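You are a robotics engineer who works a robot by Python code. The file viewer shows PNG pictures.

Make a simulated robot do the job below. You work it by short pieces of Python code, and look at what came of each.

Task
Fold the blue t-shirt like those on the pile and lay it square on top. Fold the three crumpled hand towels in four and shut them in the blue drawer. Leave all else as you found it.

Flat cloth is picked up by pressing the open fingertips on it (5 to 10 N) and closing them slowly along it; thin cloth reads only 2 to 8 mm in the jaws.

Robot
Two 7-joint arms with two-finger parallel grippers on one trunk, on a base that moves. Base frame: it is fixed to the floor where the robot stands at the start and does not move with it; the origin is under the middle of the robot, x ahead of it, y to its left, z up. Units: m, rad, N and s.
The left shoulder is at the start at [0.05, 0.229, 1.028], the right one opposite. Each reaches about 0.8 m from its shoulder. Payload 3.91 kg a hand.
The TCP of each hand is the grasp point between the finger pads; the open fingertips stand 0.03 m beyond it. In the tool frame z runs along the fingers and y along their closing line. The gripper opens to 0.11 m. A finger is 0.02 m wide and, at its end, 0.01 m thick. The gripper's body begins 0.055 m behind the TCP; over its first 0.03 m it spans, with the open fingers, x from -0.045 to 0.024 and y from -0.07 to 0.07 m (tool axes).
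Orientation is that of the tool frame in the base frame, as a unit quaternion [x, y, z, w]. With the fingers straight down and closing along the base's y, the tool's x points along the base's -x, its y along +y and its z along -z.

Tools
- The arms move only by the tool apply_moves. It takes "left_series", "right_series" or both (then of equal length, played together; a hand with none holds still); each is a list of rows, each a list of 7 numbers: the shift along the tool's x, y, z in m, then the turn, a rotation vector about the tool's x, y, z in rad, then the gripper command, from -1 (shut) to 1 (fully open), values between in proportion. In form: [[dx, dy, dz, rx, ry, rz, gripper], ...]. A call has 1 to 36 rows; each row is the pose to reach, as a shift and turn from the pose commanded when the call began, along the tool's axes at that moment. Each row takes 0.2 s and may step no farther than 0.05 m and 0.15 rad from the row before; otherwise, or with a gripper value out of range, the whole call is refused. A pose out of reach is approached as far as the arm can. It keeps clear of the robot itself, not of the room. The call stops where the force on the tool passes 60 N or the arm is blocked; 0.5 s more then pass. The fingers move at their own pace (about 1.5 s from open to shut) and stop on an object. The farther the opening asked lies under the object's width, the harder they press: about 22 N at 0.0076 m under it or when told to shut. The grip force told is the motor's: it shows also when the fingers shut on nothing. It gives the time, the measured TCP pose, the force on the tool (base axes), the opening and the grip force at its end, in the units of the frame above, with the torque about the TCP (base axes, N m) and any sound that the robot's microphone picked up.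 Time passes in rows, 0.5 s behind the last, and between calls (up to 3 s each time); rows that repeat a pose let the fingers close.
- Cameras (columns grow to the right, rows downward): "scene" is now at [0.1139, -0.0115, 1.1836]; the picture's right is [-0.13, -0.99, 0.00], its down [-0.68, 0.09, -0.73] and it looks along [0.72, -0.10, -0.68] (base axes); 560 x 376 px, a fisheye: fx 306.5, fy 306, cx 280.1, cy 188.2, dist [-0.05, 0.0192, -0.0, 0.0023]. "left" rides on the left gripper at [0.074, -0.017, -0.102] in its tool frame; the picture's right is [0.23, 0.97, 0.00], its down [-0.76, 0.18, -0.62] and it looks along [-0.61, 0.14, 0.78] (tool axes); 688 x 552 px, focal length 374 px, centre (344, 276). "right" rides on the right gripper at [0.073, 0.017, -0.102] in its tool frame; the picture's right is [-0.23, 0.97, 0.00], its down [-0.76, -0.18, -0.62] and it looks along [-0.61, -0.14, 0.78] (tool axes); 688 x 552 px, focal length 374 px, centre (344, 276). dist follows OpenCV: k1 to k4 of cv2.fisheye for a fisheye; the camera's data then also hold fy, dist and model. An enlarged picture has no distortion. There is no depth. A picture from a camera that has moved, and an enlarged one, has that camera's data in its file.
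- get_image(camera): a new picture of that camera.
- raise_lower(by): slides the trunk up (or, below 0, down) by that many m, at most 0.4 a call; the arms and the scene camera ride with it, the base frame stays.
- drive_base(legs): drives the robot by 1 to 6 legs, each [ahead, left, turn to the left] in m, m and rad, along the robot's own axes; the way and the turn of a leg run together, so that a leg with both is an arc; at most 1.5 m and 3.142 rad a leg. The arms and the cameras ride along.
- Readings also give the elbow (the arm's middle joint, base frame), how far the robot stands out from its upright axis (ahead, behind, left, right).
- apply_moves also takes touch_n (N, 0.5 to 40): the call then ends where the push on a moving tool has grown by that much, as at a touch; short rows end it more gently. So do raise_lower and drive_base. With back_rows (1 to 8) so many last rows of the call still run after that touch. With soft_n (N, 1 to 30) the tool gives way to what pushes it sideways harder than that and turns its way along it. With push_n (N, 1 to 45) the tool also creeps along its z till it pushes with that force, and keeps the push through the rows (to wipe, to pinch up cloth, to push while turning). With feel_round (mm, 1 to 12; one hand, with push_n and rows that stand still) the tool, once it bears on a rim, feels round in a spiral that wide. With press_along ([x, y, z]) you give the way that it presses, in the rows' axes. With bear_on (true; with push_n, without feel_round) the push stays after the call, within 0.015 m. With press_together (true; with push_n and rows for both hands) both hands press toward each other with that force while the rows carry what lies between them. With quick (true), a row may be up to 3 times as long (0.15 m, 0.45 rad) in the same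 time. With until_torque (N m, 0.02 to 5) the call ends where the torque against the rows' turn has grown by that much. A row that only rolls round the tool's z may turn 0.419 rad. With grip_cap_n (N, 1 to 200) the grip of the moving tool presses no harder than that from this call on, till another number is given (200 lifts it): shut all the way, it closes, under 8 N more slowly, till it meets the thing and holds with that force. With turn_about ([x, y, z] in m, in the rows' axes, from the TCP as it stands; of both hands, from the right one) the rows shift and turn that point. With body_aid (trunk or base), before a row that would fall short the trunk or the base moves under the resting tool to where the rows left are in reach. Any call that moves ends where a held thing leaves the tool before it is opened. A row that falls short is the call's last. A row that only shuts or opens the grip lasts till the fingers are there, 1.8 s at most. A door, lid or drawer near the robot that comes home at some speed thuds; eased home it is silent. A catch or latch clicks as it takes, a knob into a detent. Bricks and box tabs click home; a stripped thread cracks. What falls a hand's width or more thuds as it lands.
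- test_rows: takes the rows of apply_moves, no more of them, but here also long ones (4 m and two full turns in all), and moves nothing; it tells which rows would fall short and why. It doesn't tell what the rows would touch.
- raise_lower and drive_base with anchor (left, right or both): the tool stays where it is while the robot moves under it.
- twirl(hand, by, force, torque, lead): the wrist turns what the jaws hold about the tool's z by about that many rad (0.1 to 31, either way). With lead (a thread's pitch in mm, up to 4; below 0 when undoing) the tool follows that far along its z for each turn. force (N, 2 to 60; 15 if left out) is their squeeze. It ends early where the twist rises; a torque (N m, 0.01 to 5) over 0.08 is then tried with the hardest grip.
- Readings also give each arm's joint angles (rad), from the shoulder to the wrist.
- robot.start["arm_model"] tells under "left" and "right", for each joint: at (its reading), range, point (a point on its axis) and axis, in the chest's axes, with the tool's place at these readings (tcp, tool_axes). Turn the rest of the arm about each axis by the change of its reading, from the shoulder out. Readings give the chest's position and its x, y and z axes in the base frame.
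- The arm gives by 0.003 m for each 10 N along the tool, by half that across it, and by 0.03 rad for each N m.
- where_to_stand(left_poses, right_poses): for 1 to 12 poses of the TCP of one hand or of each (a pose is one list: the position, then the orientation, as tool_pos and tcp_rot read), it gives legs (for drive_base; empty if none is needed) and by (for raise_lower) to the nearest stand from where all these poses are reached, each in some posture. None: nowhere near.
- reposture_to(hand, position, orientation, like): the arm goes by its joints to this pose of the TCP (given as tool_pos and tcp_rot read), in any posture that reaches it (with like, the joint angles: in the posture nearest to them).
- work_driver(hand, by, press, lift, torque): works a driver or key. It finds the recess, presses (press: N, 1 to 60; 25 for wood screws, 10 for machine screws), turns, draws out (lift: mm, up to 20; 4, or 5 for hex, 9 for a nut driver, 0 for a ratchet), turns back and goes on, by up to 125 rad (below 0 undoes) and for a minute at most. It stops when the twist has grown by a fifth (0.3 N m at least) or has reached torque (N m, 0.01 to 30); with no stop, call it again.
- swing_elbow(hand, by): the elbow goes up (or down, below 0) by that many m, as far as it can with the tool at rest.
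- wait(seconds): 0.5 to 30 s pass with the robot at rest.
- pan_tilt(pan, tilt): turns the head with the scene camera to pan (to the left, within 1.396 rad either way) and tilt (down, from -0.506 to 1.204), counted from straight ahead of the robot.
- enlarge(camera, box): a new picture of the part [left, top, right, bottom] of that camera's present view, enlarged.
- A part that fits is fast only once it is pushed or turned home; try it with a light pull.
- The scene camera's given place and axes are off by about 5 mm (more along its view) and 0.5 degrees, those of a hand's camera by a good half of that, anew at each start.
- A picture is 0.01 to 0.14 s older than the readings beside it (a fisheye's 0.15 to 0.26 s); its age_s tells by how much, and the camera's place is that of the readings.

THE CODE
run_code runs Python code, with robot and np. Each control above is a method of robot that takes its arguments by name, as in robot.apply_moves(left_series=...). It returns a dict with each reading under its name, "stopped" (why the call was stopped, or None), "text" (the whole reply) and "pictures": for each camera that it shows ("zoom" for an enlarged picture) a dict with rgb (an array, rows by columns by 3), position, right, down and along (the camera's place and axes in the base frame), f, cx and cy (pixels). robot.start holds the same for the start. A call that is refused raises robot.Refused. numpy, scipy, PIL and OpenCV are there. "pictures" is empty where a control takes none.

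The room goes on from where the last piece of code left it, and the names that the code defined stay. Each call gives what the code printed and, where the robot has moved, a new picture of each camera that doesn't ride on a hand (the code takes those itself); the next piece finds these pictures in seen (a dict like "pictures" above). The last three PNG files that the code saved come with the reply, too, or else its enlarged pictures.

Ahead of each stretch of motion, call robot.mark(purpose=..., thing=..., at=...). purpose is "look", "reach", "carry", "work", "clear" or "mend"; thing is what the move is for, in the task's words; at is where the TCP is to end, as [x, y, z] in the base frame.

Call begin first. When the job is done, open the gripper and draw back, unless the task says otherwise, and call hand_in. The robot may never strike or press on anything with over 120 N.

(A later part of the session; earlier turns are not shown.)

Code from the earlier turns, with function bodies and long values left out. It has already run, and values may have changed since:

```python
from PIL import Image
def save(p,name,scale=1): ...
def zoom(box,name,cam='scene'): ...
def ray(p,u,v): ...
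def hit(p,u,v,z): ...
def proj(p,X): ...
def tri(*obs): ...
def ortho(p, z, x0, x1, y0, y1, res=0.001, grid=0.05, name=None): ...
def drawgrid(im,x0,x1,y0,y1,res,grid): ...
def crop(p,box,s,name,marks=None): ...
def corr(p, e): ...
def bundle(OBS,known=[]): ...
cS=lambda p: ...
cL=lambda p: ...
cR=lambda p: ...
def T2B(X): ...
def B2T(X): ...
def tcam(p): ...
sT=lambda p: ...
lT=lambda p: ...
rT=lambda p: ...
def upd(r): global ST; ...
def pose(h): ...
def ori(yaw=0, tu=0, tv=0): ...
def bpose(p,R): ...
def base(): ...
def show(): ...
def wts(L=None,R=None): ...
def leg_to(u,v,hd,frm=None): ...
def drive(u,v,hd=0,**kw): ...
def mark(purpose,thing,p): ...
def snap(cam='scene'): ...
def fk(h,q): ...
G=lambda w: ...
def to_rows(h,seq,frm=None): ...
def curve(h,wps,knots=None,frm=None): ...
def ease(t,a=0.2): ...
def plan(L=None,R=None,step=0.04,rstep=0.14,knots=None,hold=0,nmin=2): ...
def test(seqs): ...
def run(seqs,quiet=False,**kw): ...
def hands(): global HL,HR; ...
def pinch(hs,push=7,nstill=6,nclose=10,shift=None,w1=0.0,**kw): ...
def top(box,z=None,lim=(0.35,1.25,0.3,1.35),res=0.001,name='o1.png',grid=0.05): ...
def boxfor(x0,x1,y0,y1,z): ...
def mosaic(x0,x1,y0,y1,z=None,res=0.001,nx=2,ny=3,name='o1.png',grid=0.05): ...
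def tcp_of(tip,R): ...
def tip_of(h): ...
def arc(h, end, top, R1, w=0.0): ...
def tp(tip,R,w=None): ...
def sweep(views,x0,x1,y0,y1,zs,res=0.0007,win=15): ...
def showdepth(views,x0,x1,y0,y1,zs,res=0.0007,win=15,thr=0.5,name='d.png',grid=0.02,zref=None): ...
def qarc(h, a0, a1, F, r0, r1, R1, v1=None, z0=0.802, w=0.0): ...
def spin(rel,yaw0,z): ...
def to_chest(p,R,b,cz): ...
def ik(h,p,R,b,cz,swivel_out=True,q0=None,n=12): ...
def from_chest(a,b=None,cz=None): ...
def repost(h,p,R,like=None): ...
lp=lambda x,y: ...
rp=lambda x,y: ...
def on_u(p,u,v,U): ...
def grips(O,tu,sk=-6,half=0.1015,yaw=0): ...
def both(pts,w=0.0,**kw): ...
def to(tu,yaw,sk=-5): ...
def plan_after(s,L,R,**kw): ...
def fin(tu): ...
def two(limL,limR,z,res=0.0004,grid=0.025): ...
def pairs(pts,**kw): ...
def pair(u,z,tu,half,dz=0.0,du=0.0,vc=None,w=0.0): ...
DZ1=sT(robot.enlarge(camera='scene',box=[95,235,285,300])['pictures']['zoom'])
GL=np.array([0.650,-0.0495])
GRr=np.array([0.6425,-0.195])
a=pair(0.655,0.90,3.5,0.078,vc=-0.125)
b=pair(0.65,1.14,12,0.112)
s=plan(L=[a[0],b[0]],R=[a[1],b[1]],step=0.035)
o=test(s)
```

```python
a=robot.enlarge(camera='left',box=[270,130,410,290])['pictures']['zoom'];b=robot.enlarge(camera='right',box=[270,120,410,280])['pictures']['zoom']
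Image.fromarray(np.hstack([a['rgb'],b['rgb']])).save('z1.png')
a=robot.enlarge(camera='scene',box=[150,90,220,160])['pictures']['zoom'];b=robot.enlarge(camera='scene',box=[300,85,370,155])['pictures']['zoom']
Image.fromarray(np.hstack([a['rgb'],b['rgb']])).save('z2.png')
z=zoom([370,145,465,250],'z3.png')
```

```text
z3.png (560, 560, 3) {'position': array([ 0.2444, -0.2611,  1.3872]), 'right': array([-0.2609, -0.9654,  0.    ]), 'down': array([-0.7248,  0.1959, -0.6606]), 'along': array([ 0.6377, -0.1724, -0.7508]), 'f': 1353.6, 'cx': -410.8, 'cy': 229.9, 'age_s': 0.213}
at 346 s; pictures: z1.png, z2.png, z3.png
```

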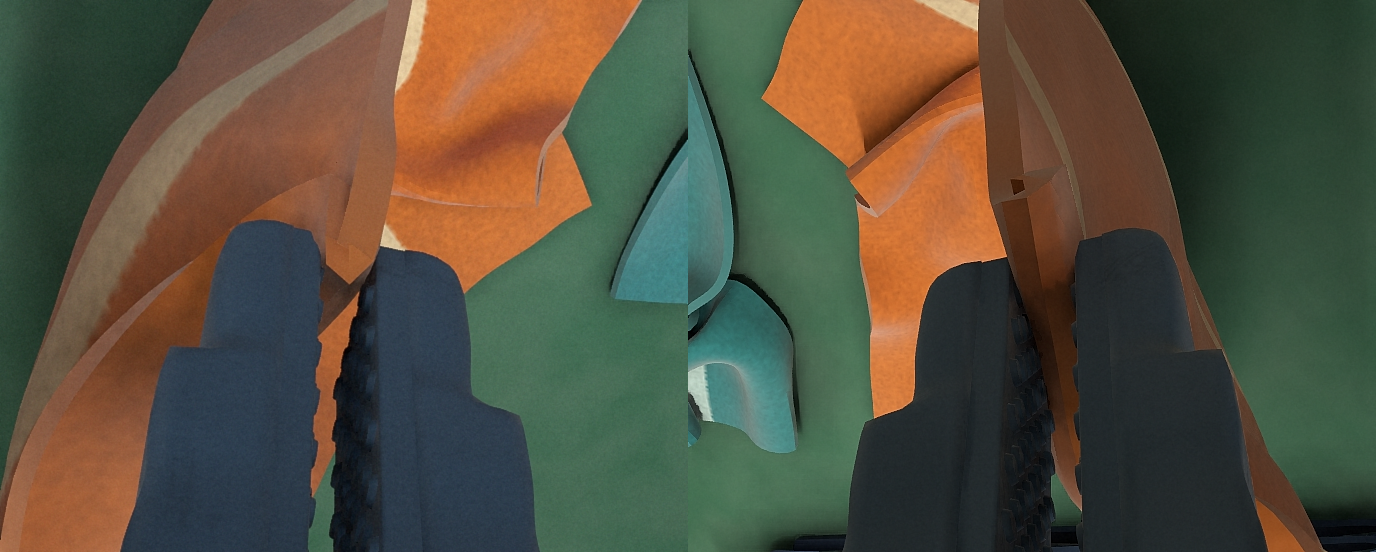

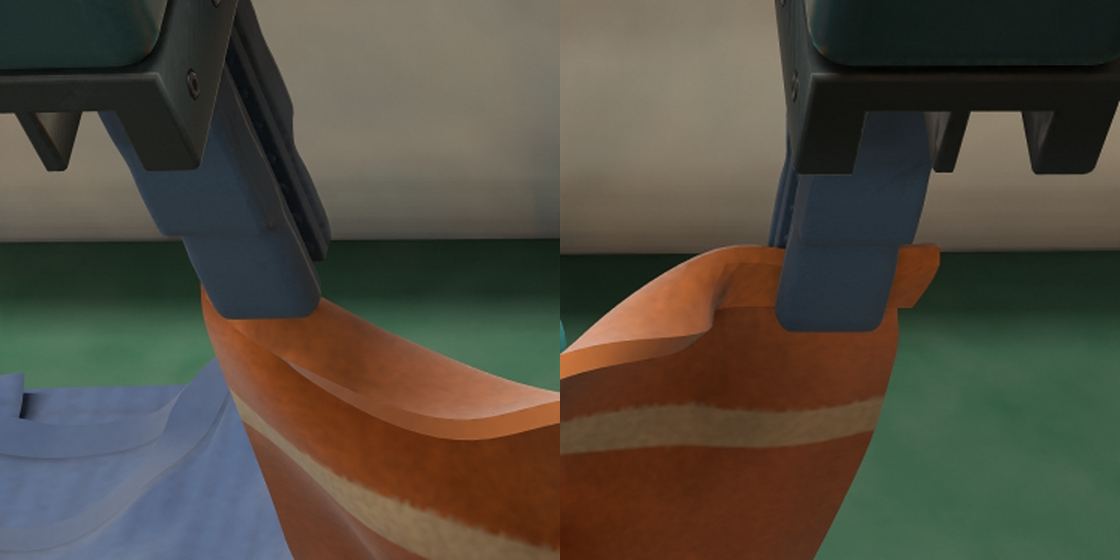

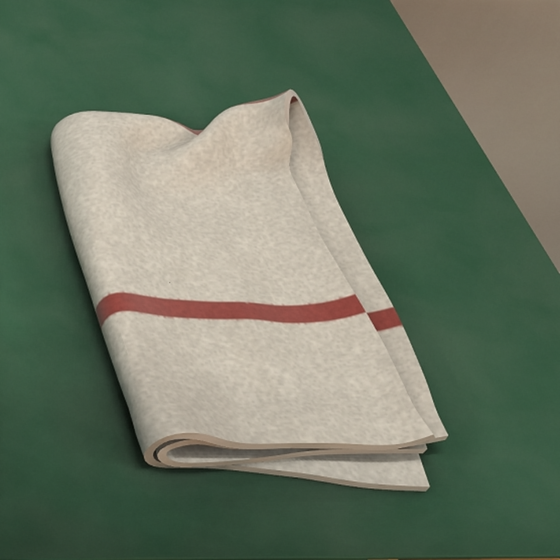

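```python
VC=-0.20
mark('work','orange hand towel',[0.555,-0.075,1.32])
s=pairs([(0.575,1.30,42,0.124)],step=0.03)
o=test(s)
if 'every row is in reach' in o['text']:
    r=run(s); hands()
    sc=snap('scene'); Image.fromarray(sc['rgb']).resize((1120,752),Image.BICUBIC).save('sc.png')
```

```text
test: 8 rows; every row is in reach
t 347.7 stopped None base [ 0.192 -0.19  -0.008] chest z 1.2405 out [0.39, 0.3, 0.47, 0.49]
left [ 0.5551 -0.0769  1.3225] z [ 0.67  0.   -0.74] y [0.74 0.   0.67] F [-1.8 -1.4 -0.6] w 0.0043 g 2.1 elb [0.45  0.214 1.394] q [ 2.2   0.67 -1.3   2.21  1.62 -1.79 -0.03]
right [ 0.5548 -0.3244  1.3225] z [ 0.67  0.   -0.74] y [-0.74  0.   -0.67] F [ 0.5  0.  -0.2] w 0.0056 g 3.6 elb [ 0.405 -0.62   1.411] q [ 2.36  0.76 -1.48  2.22  1.68 -1.64 -0.1 ]
  > left joints allow a turn about the tool's z of: [2.967, -2.967]
  > right joints allow a turn about the tool's z of: [3.142, -2.793]
at 348 s; pictures: scene, hands.png, sc.png
```

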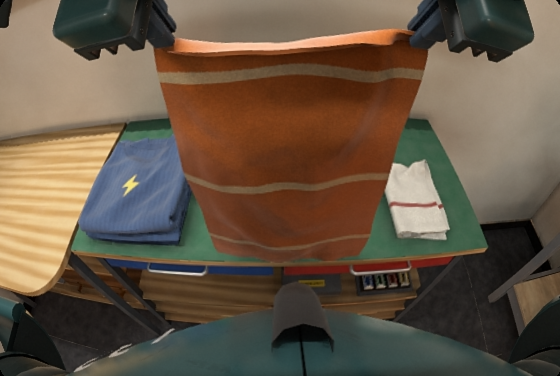

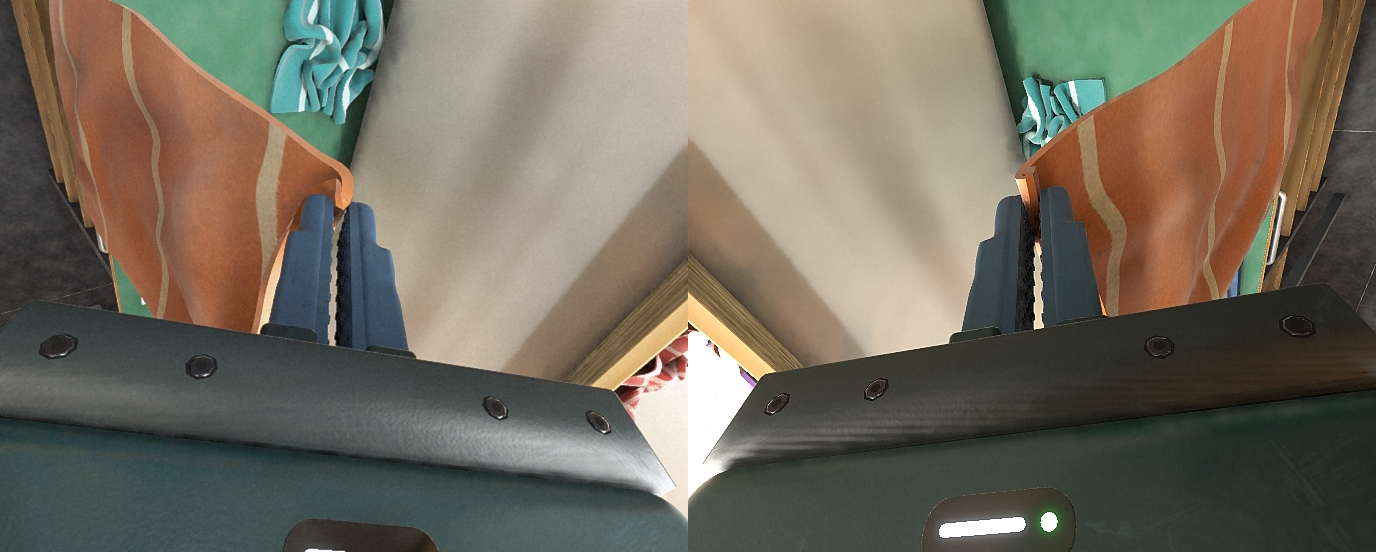

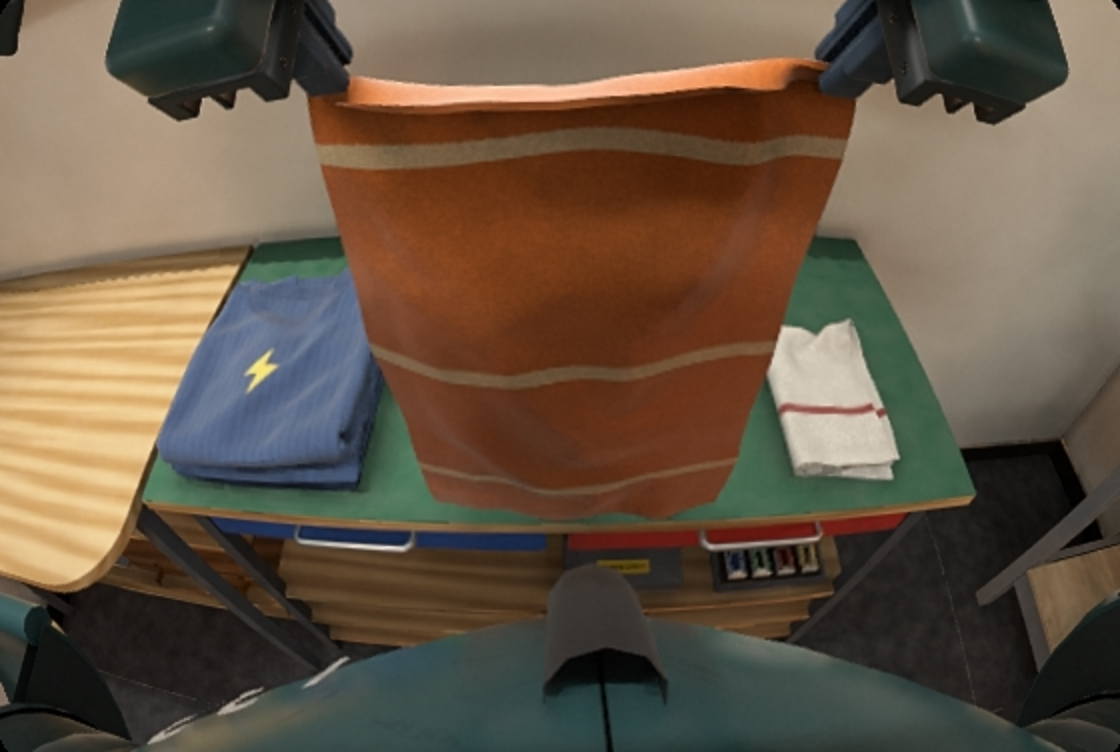

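```python
z=sT(zoom([195,200,385,290],'z1.png'))
for nm,px in dict(bl=(435,498),br=(718,500),s3l=(422,466),s3r=(737,460),s2l=(372,350),s2r=(775,347),s1l=(318,155),s1r=(845,148)).items():
    print(nm,[on_u(sc,px[0]/2,px[1]/2,u).round(3) for u in (0.575,0.59,0.61)])
a=robot.enlarge(camera='left',box=[20,0,240,330])['pictures']['zoom'];b=robot.enlarge(camera='right',box=[470,0,688,330])['pictures']['zoom']
Image.fromarray(np.hstack([a['rgb'],b['rgb']])).save('z2.png')
```

```text
z1.png (560, 560, 3) {'position': array([ 0.2444, -0.2611,  1.388 ]), 'right': array([-0.2609, -0.9654,  0.    ]), 'down': array([-0.7248,  0.1959, -0.6606]), 'along': array([ 0.6377, -0.1724, -0.7508]), 'f': 830.1, 'cx': 248.3, 'cy': 112.4, 'age_s': 0.206}
bl [array([ 0.575, -0.072,  0.912]), array([ 0.59 , -0.066,  0.886]), array([ 0.61 , -0.058,  0.851])]
br [array([ 0.575, -0.333,  0.902]), array([ 0.59 , -0.341,  0.875]), array([ 0.61 , -0.351,  0.84 ])]
s3l [array([ 0.575, -0.071,  0.965]), array([ 0.59 , -0.064,  0.942]), array([ 0.61 , -0.056,  0.911])]
s3r [array([ 0.575, -0.335,  0.969]), array([ 0.59 , -0.344,  0.946]), array([ 0.61 , -0.354,  0.916])]
s2l [array([ 0.575, -0.062,  1.105]), array([ 0.59 , -0.055,  1.09 ]), array([ 0.61 , -0.046,  1.069])]
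s2r [array([ 0.575, -0.332,  1.106]), array([ 0.59, -0.34,  1.09]), array([ 0.61 , -0.351,  1.07 ])]
s1l [array([ 0.575, -0.062,  1.253]), array([ 0.59 , -0.055,  1.246]), array([ 0.61 , -0.046,  1.236])]
s1r [array([ 0.575, -0.339,  1.258]), array([ 0.59 , -0.347,  1.251]), array([ 0.61 , -0.358,  1.242])]
at 351 s; pictures: z1.png, z2.png
```

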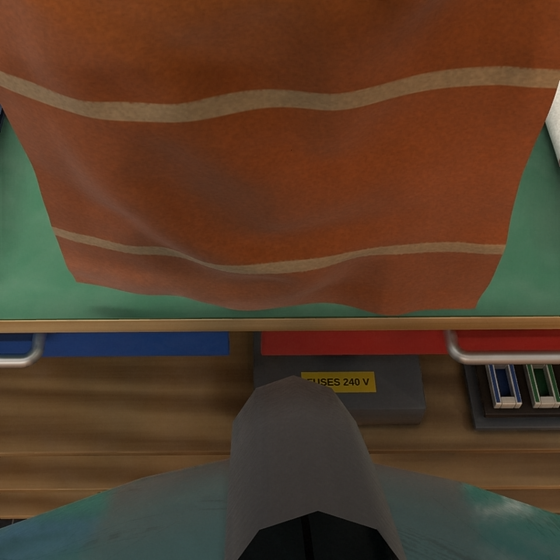

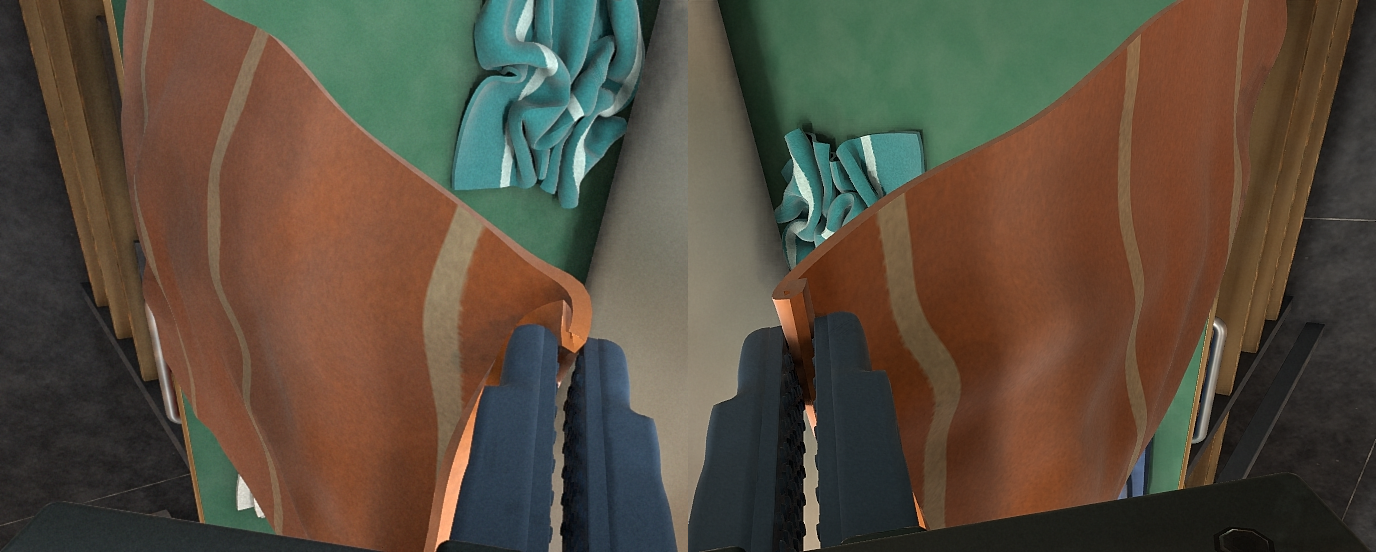

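```python
VC=-0.23
mark('work','orange hand towel',[0.54,-0.10,1.24])
s=pairs([(0.553,1.275,32,0.126,0,0,-0.215),(0.55,1.215,25,0.128)],step=0.025)
o=test(s)
if 'every row is in reach' in o['text']:
    r=run(s); hands()
    sc=snap('scene'); Image.fromarray(sc['rgb']).resize((1120,752),Image.BICUBIC).save('sc.png')
```

```text
test: 7 rows; every row is in reach
t 353.0 stopped None base [ 0.192 -0.19  -0.008] chest z 1.2407 out [0.38, 0.3, 0.45, 0.52]
left [ 0.5371 -0.102   1.2413] z [ 0.42  0.   -0.91] y [ 0.91 -0.    0.42] F [-1.1 -1.1 -0.5] w 0.0045 g 3.1 elb [0.474 0.196 1.379] q [ 2.11  0.6  -1.42  2.22  1.76 -1.69  0.07]
right [ 0.537  -0.3582  1.2419] z [ 0.42  0.   -0.91] y [-0.91 -0.   -0.42] F [ 0.2  0.5 -0.4] w 0.0055 g 3.4 elb [ 0.403 -0.65   1.369] q [ 2.23  0.9  -1.55  2.31  1.81 -1.61 -0.16]
  > left joints allow a turn about the tool's z of: [2.967, -2.967]
  > right joints allow a turn about the tool's z of: [3.142, -2.793]
at 354 s; pictures: scene, hands.png, sc.png
```

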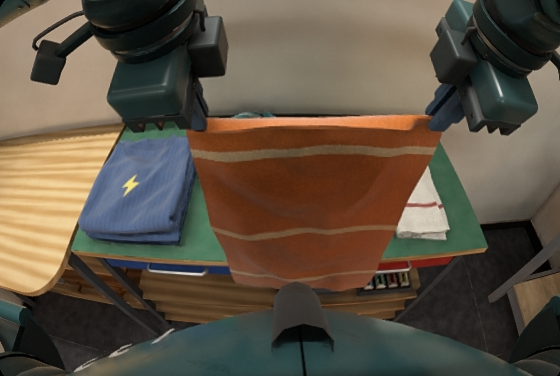

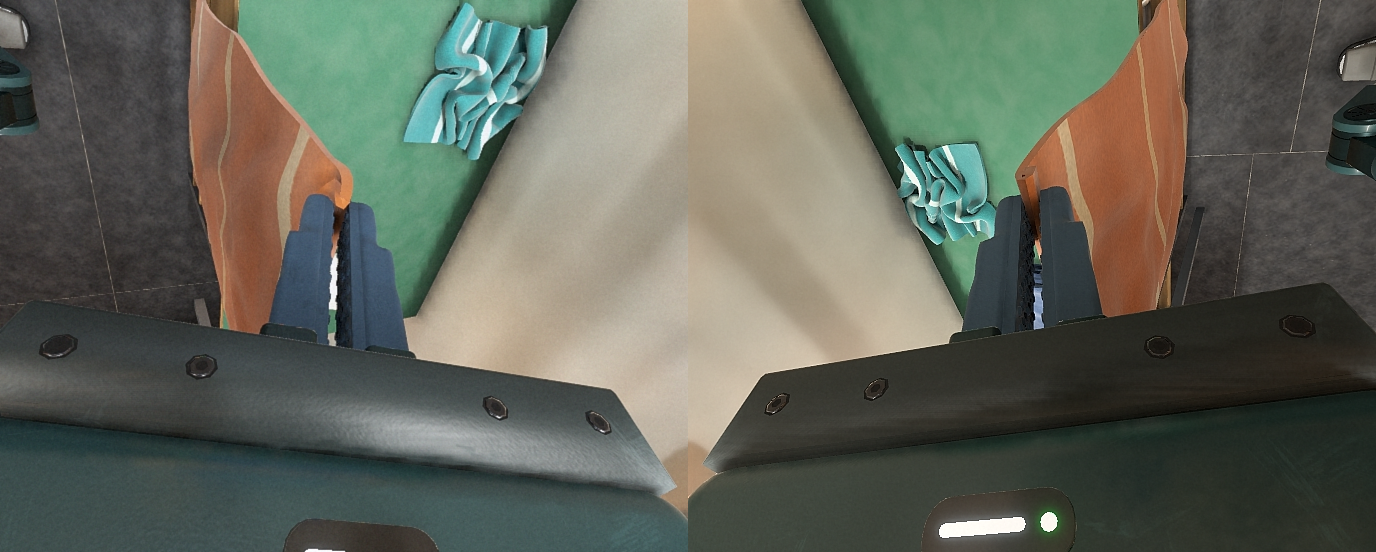

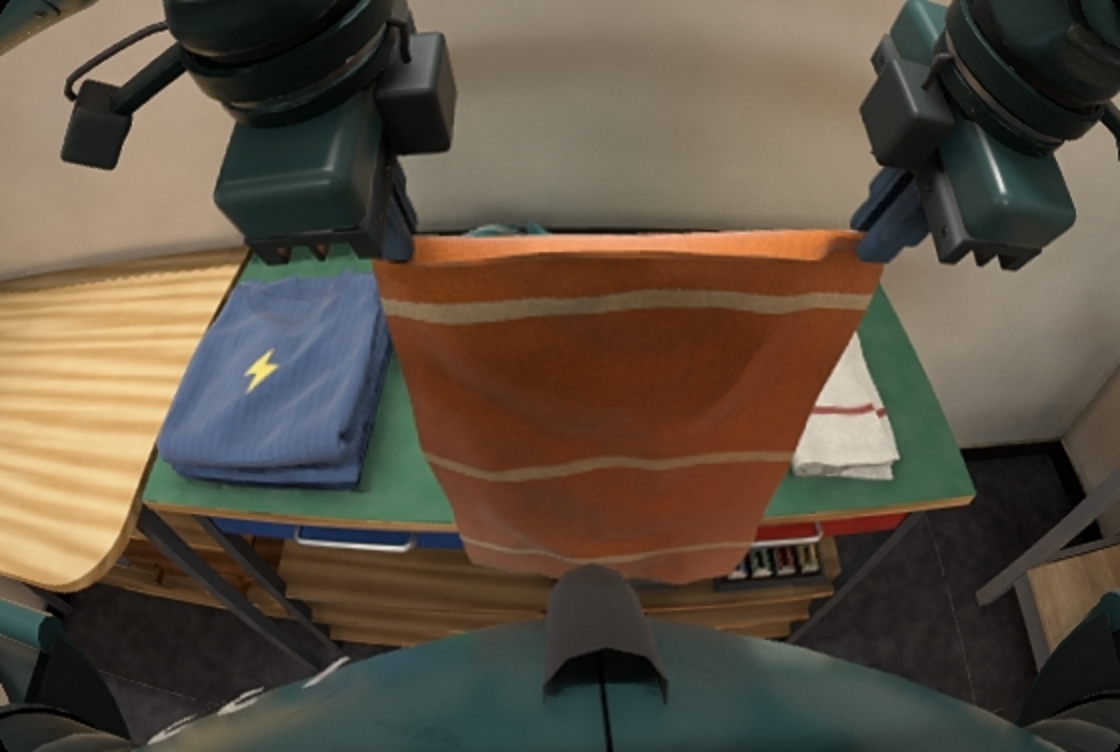

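```python
mark('work','orange hand towel',[0.92,-0.162,1.087])
b=base()
l1=leg_to(b[0],-0.25,0); l2=leg_to(0.295,-0.25,0,frm=np.array([b[0],-0.25,0]))
r=upd(robot.drive_base(legs=[l1,l2])); show()
VC=-0.29
s=pairs([(0.79,1.15,25,0.128),(0.93,1.06,28,0.128)],step=0.03)
o=test(s)
if 'every row is in reach' in o['text']:
    r=run(s); hands()
    m=mosaic(0.57,0.95,-0.55,-0.03,z=0.801,res=0.0006,nx=1,ny=2,grid=0.025)
```

```text
t 356.3 stopped None base [ 0.293 -0.25  -0.002] chest z 1.2406 out [0.37, 0.3, 0.45, 0.52]
left [ 0.6372 -0.1588  1.2417] z [ 0.43  0.01 -0.9 ] y [0.9  0.   0.43] F [-1.1 -1.  -0.6] w 0.0045 g 3.0 elb [0.572 0.138 1.379] q [ 2.11  0.6  -1.42  2.22  1.76 -1.69  0.07]
right [ 0.6388 -0.4151  1.2418] z [ 0.42  0.   -0.91] y [-0.91 -0.01 -0.42] F [ 0.5  0.4 -0.3] w 0.0055 g 3.5 elb [ 0.508 -0.709  1.369] q [ 2.23  0.9  -1.55  2.31  1.8  -1.61 -0.16]
test: 14 rows; every row is in reach
t 359.7 stopped None base [ 0.294 -0.25  -0.002] chest z 1.2406 out [0.65, 0.3, 0.39, 0.45]
left [ 0.9168 -0.1624  1.0864] z [ 0.47  0.01 -0.88] y [0.88 0.   0.47] F [-1.3 -1.3 -0.4] w 0.0045 g 2.8 elb [0.639 0.07  1.271] q [ 1.68  0.36 -1.7   1.33  1.28 -1.24 -0.53]
right [ 0.9162 -0.4179  1.0867] z [ 0.47  0.   -0.88] y [-0.88 -0.   -0.47] F [0.4 0.2 0. ] w 0.0056 g 3.2 elb [ 0.613 -0.628  1.283] q [ 1.74  0.56 -1.8   1.43  1.35 -1.15 -0.63]
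  > left joints allow a turn about the tool's z of: [2.443, -3.665]
  > right joints allow a turn about the tool's z of: [3.665, -2.269]
at 361 s; pictures: scene, hands.png, o1.png
```

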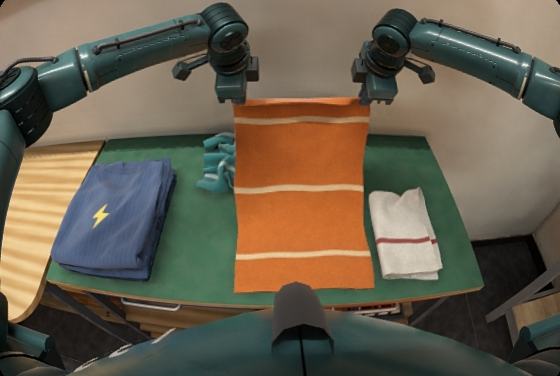

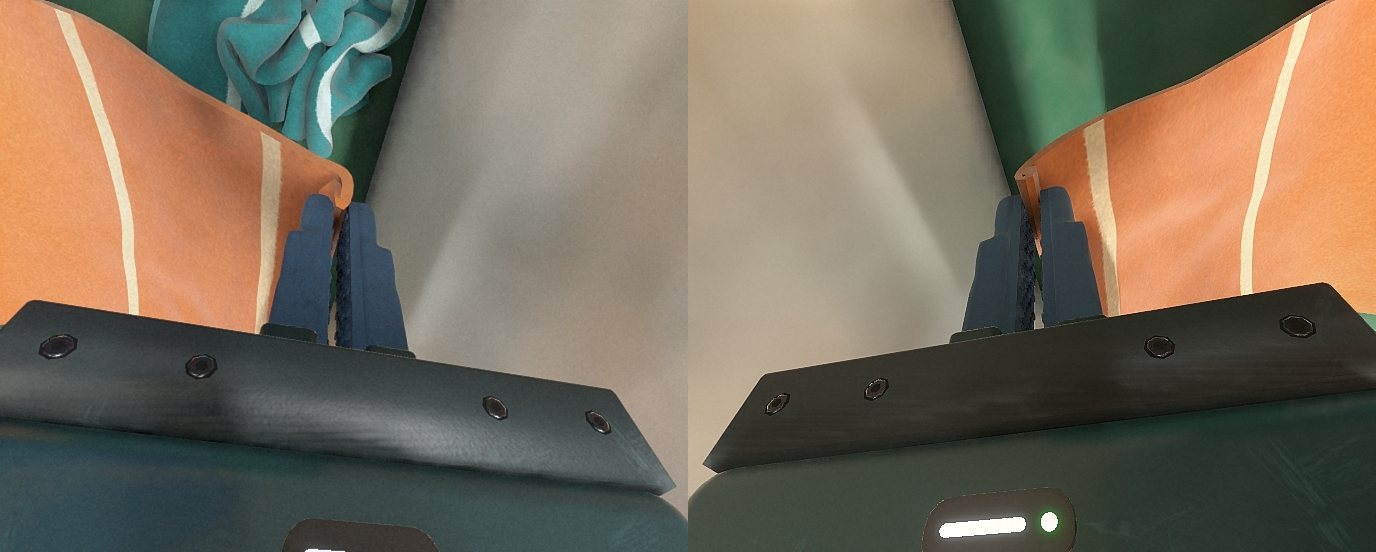

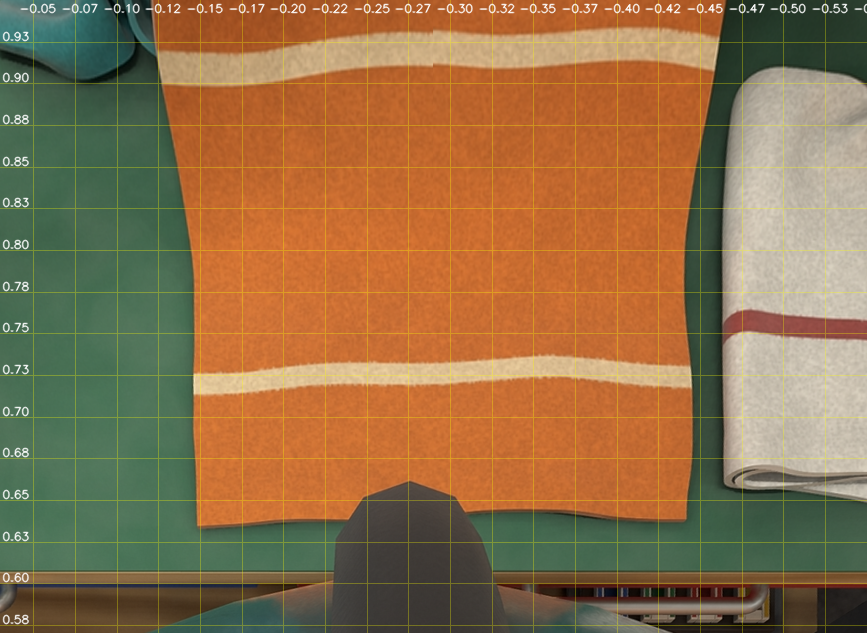

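```python
VC=-0.294;H=0.129
mark('work','orange hand towel',[0.639,-0.165,0.847])
s=pairs([(0.92,1.0,28,H),(0.795,0.965,30,H),(0.70,0.885,33,H),(0.656,0.822,35,H)],step=0.03)
o=test(s)
if 'every row is in reach' in o['text']:
    r=run(s); hands()
    m=mosaic(0.57,0.95,-0.55,-0.03,z=0.805,res=0.0006,nx=1,ny=2,grid=0.025,name='o2.png')
    two((0.58,0.74,-0.24,-0.09),(0.58,0.74,-0.50,-0.35),0.801)
```

```text
test: 20 rows; every row is in reach
t 364.9 stopped None base [ 0.294 -0.25  -0.002] chest z 1.2409 out [0.38, 0.3, 0.42, 0.5]
left [ 0.6389 -0.1643  0.8453] z [ 0.58 -0.01 -0.82] y [ 0.82 -0.    0.58] F [-1.2 -1.3  0. ] w 0.0043 g 2.1 elb [0.605 0.101 1.124] q [ 1.19  0.46 -2.14  2.11  0.26 -1.43  0.48]
right [ 0.6397 -0.4226  0.8466] z [ 0.57 -0.01 -0.82] y [-0.82  0.   -0.57] F [ 0.6  0.6 -0.1] w 0.0055 g 3.6 elb [ 0.555 -0.685  1.145] q [ 1.2   0.78 -2.17  2.21  0.14 -1.29  0.38]
  > left joints allow a turn about the tool's z of: [4.014, -3.84]
  > right joints allow a turn about the tool's z of: [4.363, -3.665]
at 365 s; pictures: scene, hands.png, o2.png, o1.png
```

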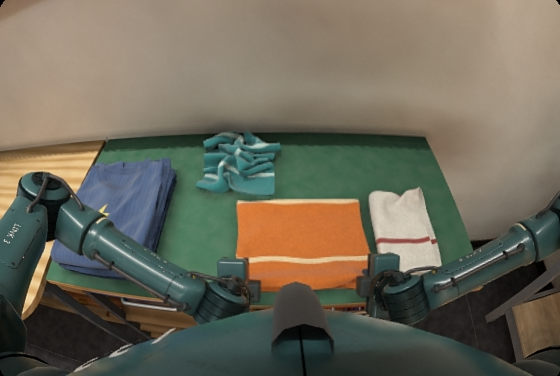

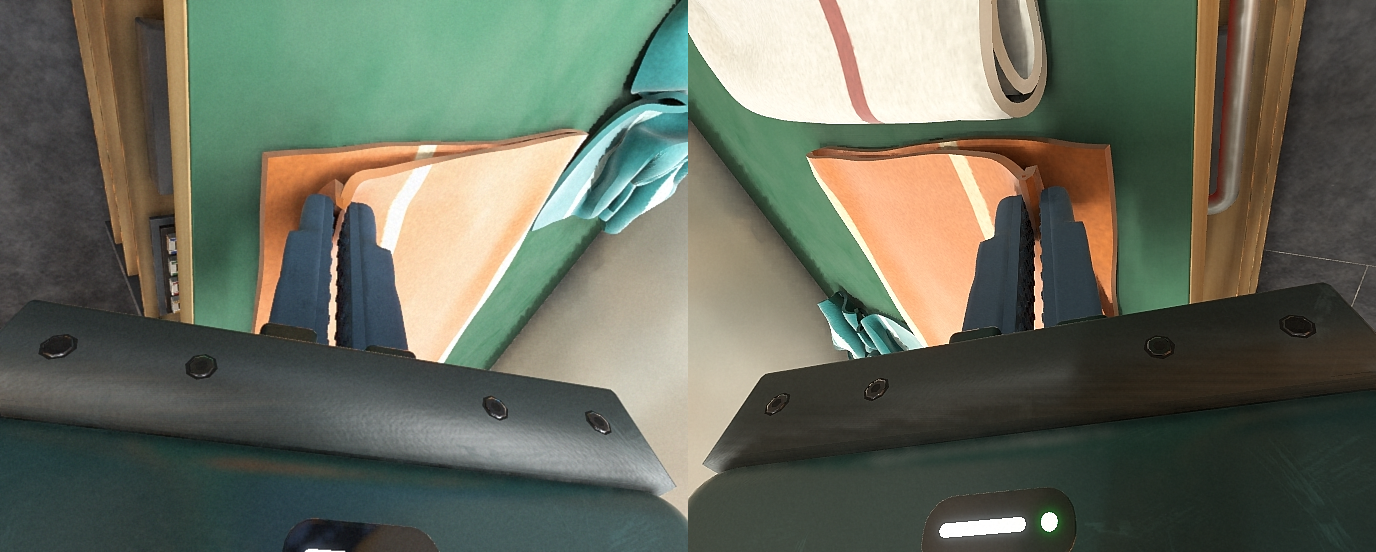

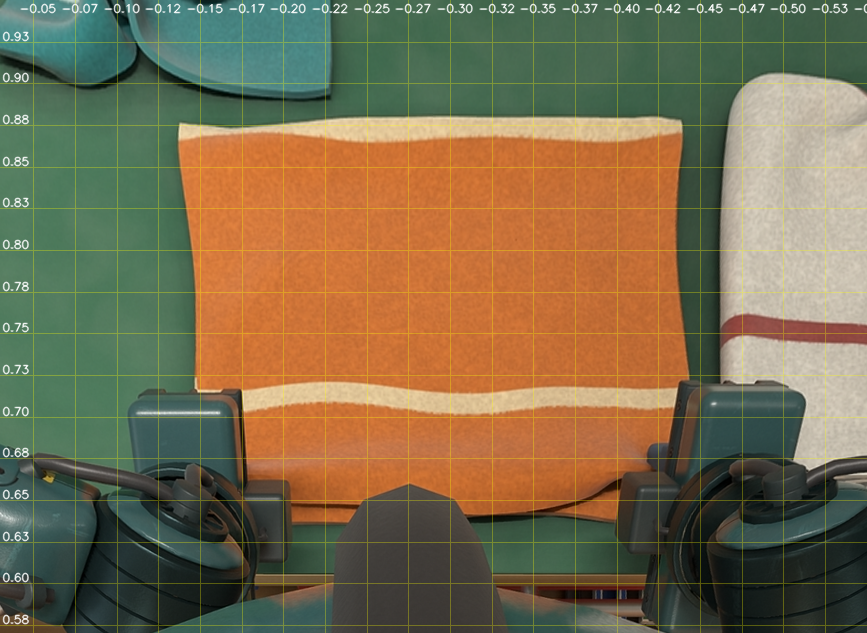

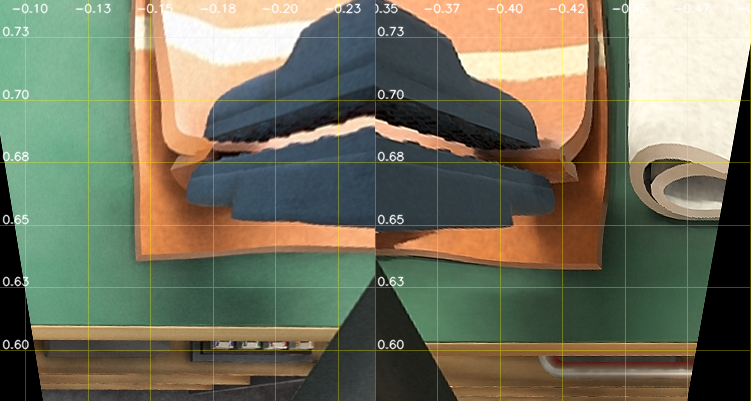

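```python
RN=ori(360,6,-7);RF=ori(-180,12,-7)
mark('clear','orange hand towel',[0.62,-0.165,0.90])
tl,tr=tip_of('left'),tip_of('right');Rl,Rr=pose('left')[1],pose('right')[1]
d=np.array([-0.004,0,0.002])
s={'left':[tp(tl+d*k/3,Rl,0.028) for k in (1,2,3)],'right':[tp(tr+d*k/3,Rr,0.028) for k in (1,2,3)]}
GN=np.array([0.668,-0.162]);GF=np.array([0.845,-0.156])
s=plan_after(s,[tp(tl+[-0.016,0,0.045],ori(272,28),0.03),tp([0.655,-0.15,0.94],ori(310,10,-3),0.04),tp([*GN,0.965],RN,0.04)],
               [tp(tr+[-0.016,0,0.045],ori(-268,28),0.03),tp([0.75,-0.33,0.95],ori(-230,14,-3),0.04),tp([*GF,0.965],RF,0.04)],step=0.04,knots=[0,0.8,2,3.2])
o=test(s)
```

```text
test: 25 rows; every row is in reach
at 365 s; pictures: scene
```

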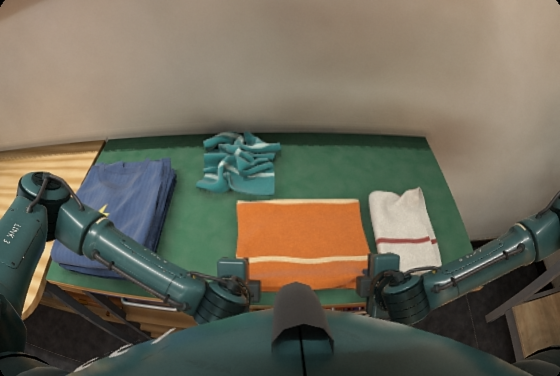

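```python
r=run(s)
if not r['stopped']:
    mark('reach','orange hand towel',[*GN,0.895])
    upd(robot.raise_lower(by=-0.10)); show()
    hands(); two((0.60,0.76,-0.24,-0.08),(0.77,0.93,-0.24,-0.08),0.805)
    m=mosaic(0.57,0.95,-0.55,-0.03,z=0.805,res=0.0006,nx=1,ny=2,grid=0.025,name='o2.png')
```

```text
t 370.3 stopped None base [ 0.294 -0.25  -0.002] chest z 1.241 out [0.62, 0.3, 0.47, 0.3]
left [ 0.6656 -0.1584  0.995 ] z [ 0.1  -0.12 -0.99] y [ 0.    0.99 -0.12] F [-0.7 -0.1 -0.3] w 0.0396 g 0.1 elb [0.587 0.158 1.169] q [ 1.27  0.68 -1.46  2.14  1.25 -1.5   1.44]
right [ 0.8365 -0.1524  0.9958] z [ 0.21 -0.11 -0.97] y [-0.01 -0.99  0.11] F [ 0.3 -0.   0.1] w 0.0398 g 0.2 elb [ 0.637 -0.38   1.238] q [ 1.58 -0.26 -1.86  0.83  1.53 -1.37 -2.03]
  > left joints allow a turn about the tool's z of: [4.538, -1.571]
  > right joints allow a turn about the tool's z of: [5.061, -0.873]
t 372.1 stopped None base [ 0.294 -0.25  -0.002] chest z 1.1406 out [0.62, 0.3, 0.47, 0.3]
left [ 0.6653 -0.1585  0.8953] z [ 0.1  -0.12 -0.99] y [ 0.    0.99 -0.12] F [-0.7 -0.2 -0.3] w 0.0396 g 0.1 elb [0.588 0.158 1.07 ] q [ 1.28  0.68 -1.46  2.14  1.25 -1.5   1.44]
right [ 0.8368 -0.1531  0.8965] z [ 0.21 -0.11 -0.97] y [-0.01 -0.99  0.11] F [ 0.1 -0.2 -0.1] w 0.0398 g 0.2 elb [ 0.637 -0.38   1.142] q [ 1.6  -0.26 -1.89  0.83  1.56 -1.35 -2.02]
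at 372 s; pictures: scene, hands.png, o1.png, o2.png
```

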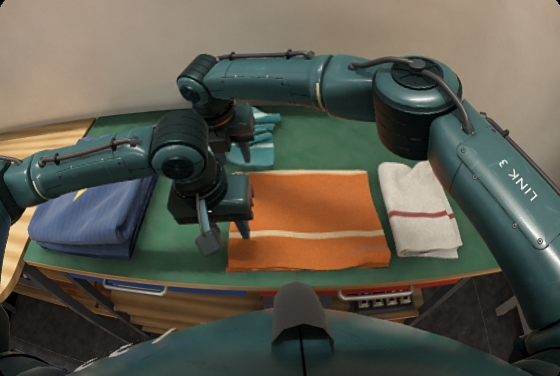

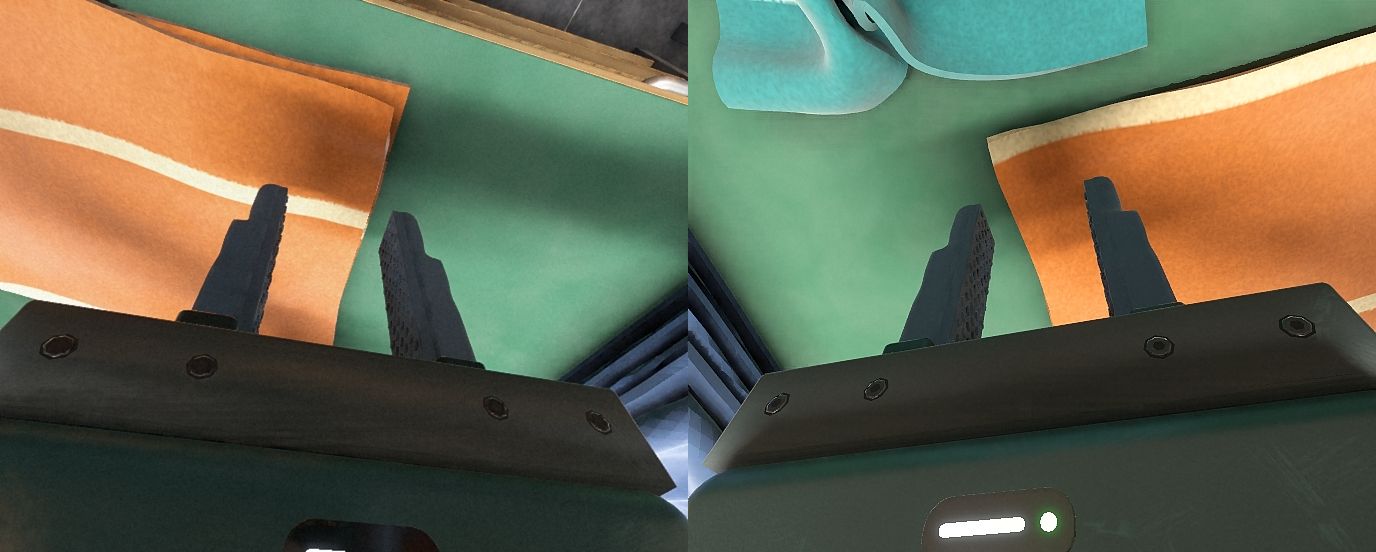

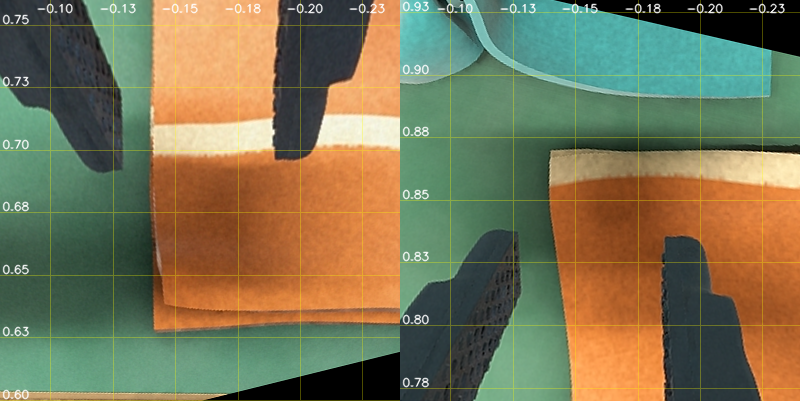

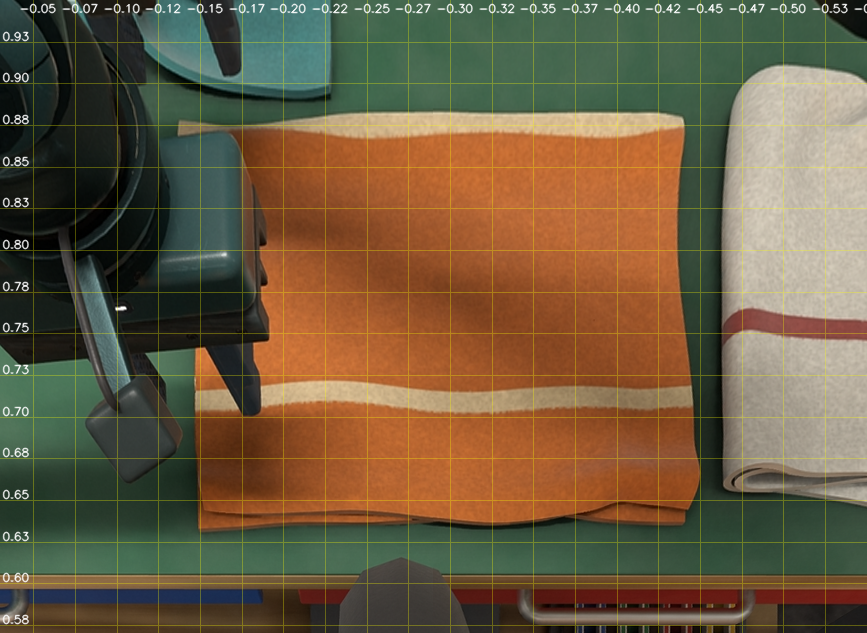

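```python
z=zoom([330,215,410,295],'z1.png')
GN=np.array([0.665,-0.156]);GF=np.array([0.840,-0.157])
mark('reach','orange hand towel',[*GN,0.835])
r=run(plan(L=[tp([*GN,0.809],RN,0.04)],R=[tp([*GF,0.809],RF,0.04)],step=0.025),quiet=True)
r=pinch(['left','right'],push=8,nstill=5,nclose=8,shift={'left':[0,-0.012,0.001],'right':[0,-0.012,0.001]})
hands()
```

```text
z1.png (560, 560, 3) {'position': array([ 0.3274, -0.3438,  1.288 ]), 'right': array([-2.535e-01, -9.673e-01, -1.000e-04]), 'down': array([-0.7261,  0.1903, -0.6607]), 'along': array([ 0.6391, -0.1674, -0.7506]), 'f': 1775.4, 'cx': -292.9, 'cy': -150.1, 'age_s': 0.213}
t 376.4 stopped None base [ 0.294 -0.25  -0.002] chest z 1.1405 out [0.62, 0.3, 0.46, 0.3]
left [ 0.6643 -0.1634  0.8343] z [ 0.11 -0.12 -0.99] y [ 0.    0.99 -0.12] F [2.8 4.7 6.9] w 0.0112 g 21.8 elb [0.58  0.153 1.038] q [ 1.16  0.66 -1.53  2.08  1.09 -1.4   1.43]
right [ 0.8354 -0.1642  0.8318] z [ 0.21 -0.13 -0.97] y [-0.01 -0.99  0.13] F [-1.2  1.9  7. ] w 0.0104 g 21.0 elb [ 0.635 -0.379  1.102] q [ 1.46 -0.27 -1.93  0.78  1.48 -1.28 -2.02]
  > left joints allow a turn about the tool's z of: [4.712, -2.094]
  > right joints allow a turn about the tool's z of: [5.061, -0.873]
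at 376 s; pictures: scene, z1.png, hands.png
```

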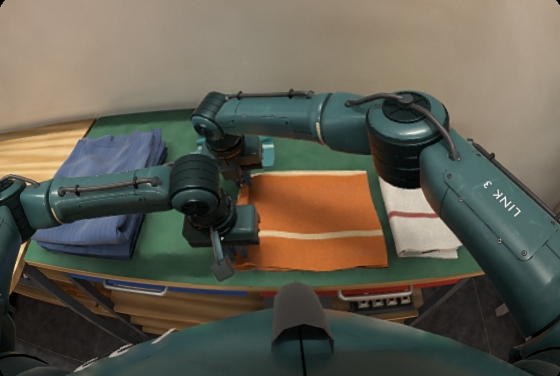

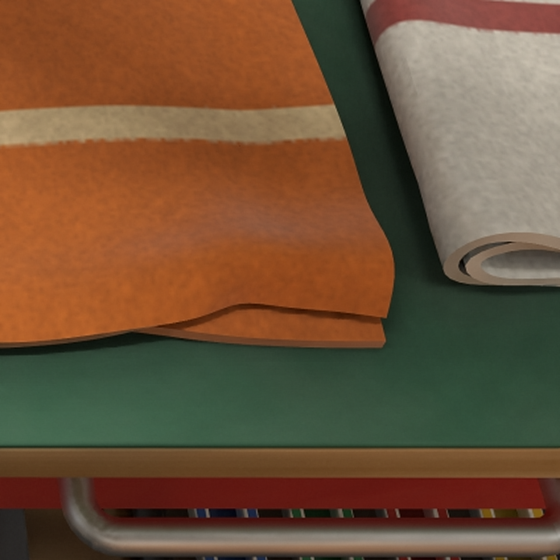

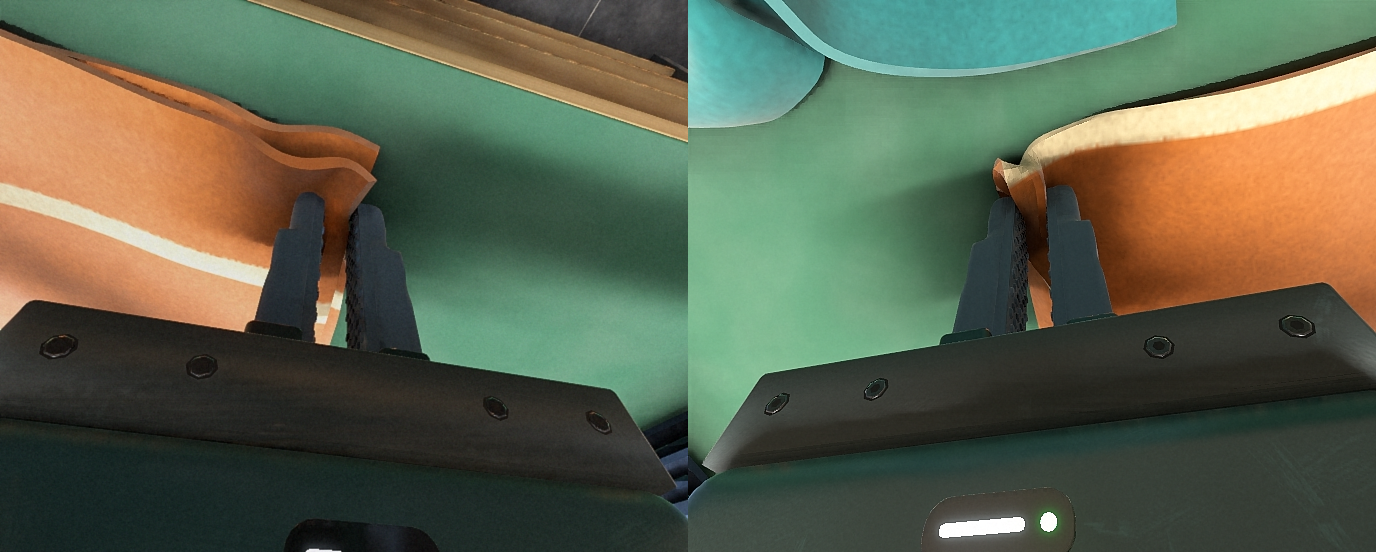

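```python
tl,tr=tip_of('left'),tip_of('right')
eL=[tl[0],-0.410,0.828];eR=[tr[0],-0.407,0.828]
mark('work','orange hand towel',[eL[0],eL[1],0.857])
s=plan(L=arc('left',eL,0.915,ori(360,6,15)),R=arc('right',eR,0.915,ori(-180,6,15)),step=0.03)
o=test(s)
if 'every row is in reach' in o['text']:
    r=run(s); hands(); two((0.60,0.76,-0.48,-0.32),(0.77,0.93,-0.48,-0.32),0.805)
```

```text
test: 17 rows; left hand would fall short: row 15, 16, 17 (row 15: joint 2 at its end (1 is at the shoulder); short by 0.003 m and 0.0 rad; no clear posture reaches the last pose from here; it does with the base -0.071 m ahead and -0.071 to the left and the trunk moved by -0.3; it does with the tool turned by [-0.436, -0.244, -0.14] rad about the base axes; with body_aid the robot looks for a place from which the rows are in reach)
at 376 s; pictures: scene
```

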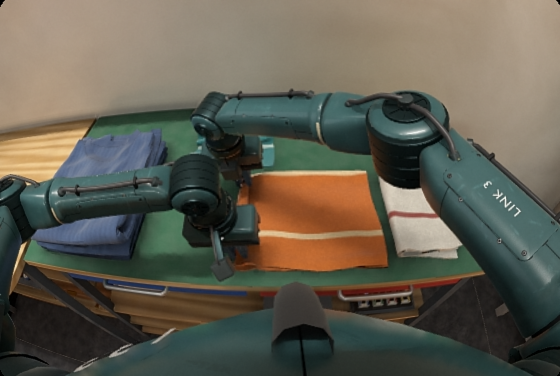

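```python
for tv in (12,9,6,3):
    s=plan(L=arc('left',eL,0.915,ori(360,6,tv)),R=arc('right',eR,0.915,ori(-180,6,15)),step=0.03)
    o=test(s)
    if 'every row is in reach' in o['text']: print('ok',tv); break
```

```text
test: 17 rows; every row is in reach
ok 12
at 376 s; pictures: scene
```

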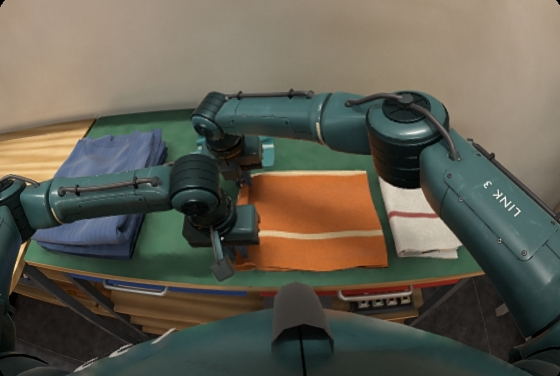

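```python
s=plan(L=arc('left',eL,0.915,ori(360,6,10)),R=arc('right',eR,0.915,ori(-180,6,15)),step=0.03)
r=run(s); hands(); two((0.60,0.76,-0.48,-0.32),(0.77,0.93,-0.48,-0.32),0.805)
```

```text
t 380.1 stopped None base [ 0.294 -0.25  -0.002] chest z 1.1397 out [0.64, 0.3, 0.3, 0.47]
left [ 0.6624 -0.4178  0.8557] z [ 0.1   0.17 -0.98] y [-0.01  0.99  0.17] F [2.9 0.1 0.8] w 0.0111 g 21.8 elb [ 0.616 -0.153  1.067] q [ 1.32 -0.37 -1.64  1.16  1.23 -1.67  1.54]
right [ 0.8388 -0.4172  0.8535] z [ 0.1   0.26 -0.96] y [ 0.01 -0.97 -0.26] F [-3.6  0.2  1.9] w 0.0104 g 20.4 elb [ 0.598 -0.654  1.113] q [ 1.48  0.66 -1.76  1.43  1.66 -1.06 -2.41]
  > left joints allow a turn about the tool's z of: [4.538, -1.571]
  > right joints allow a turn about the tool's z of: [5.411, -0.524]
at 380 s; pictures: scene, hands.png, o1.png
```

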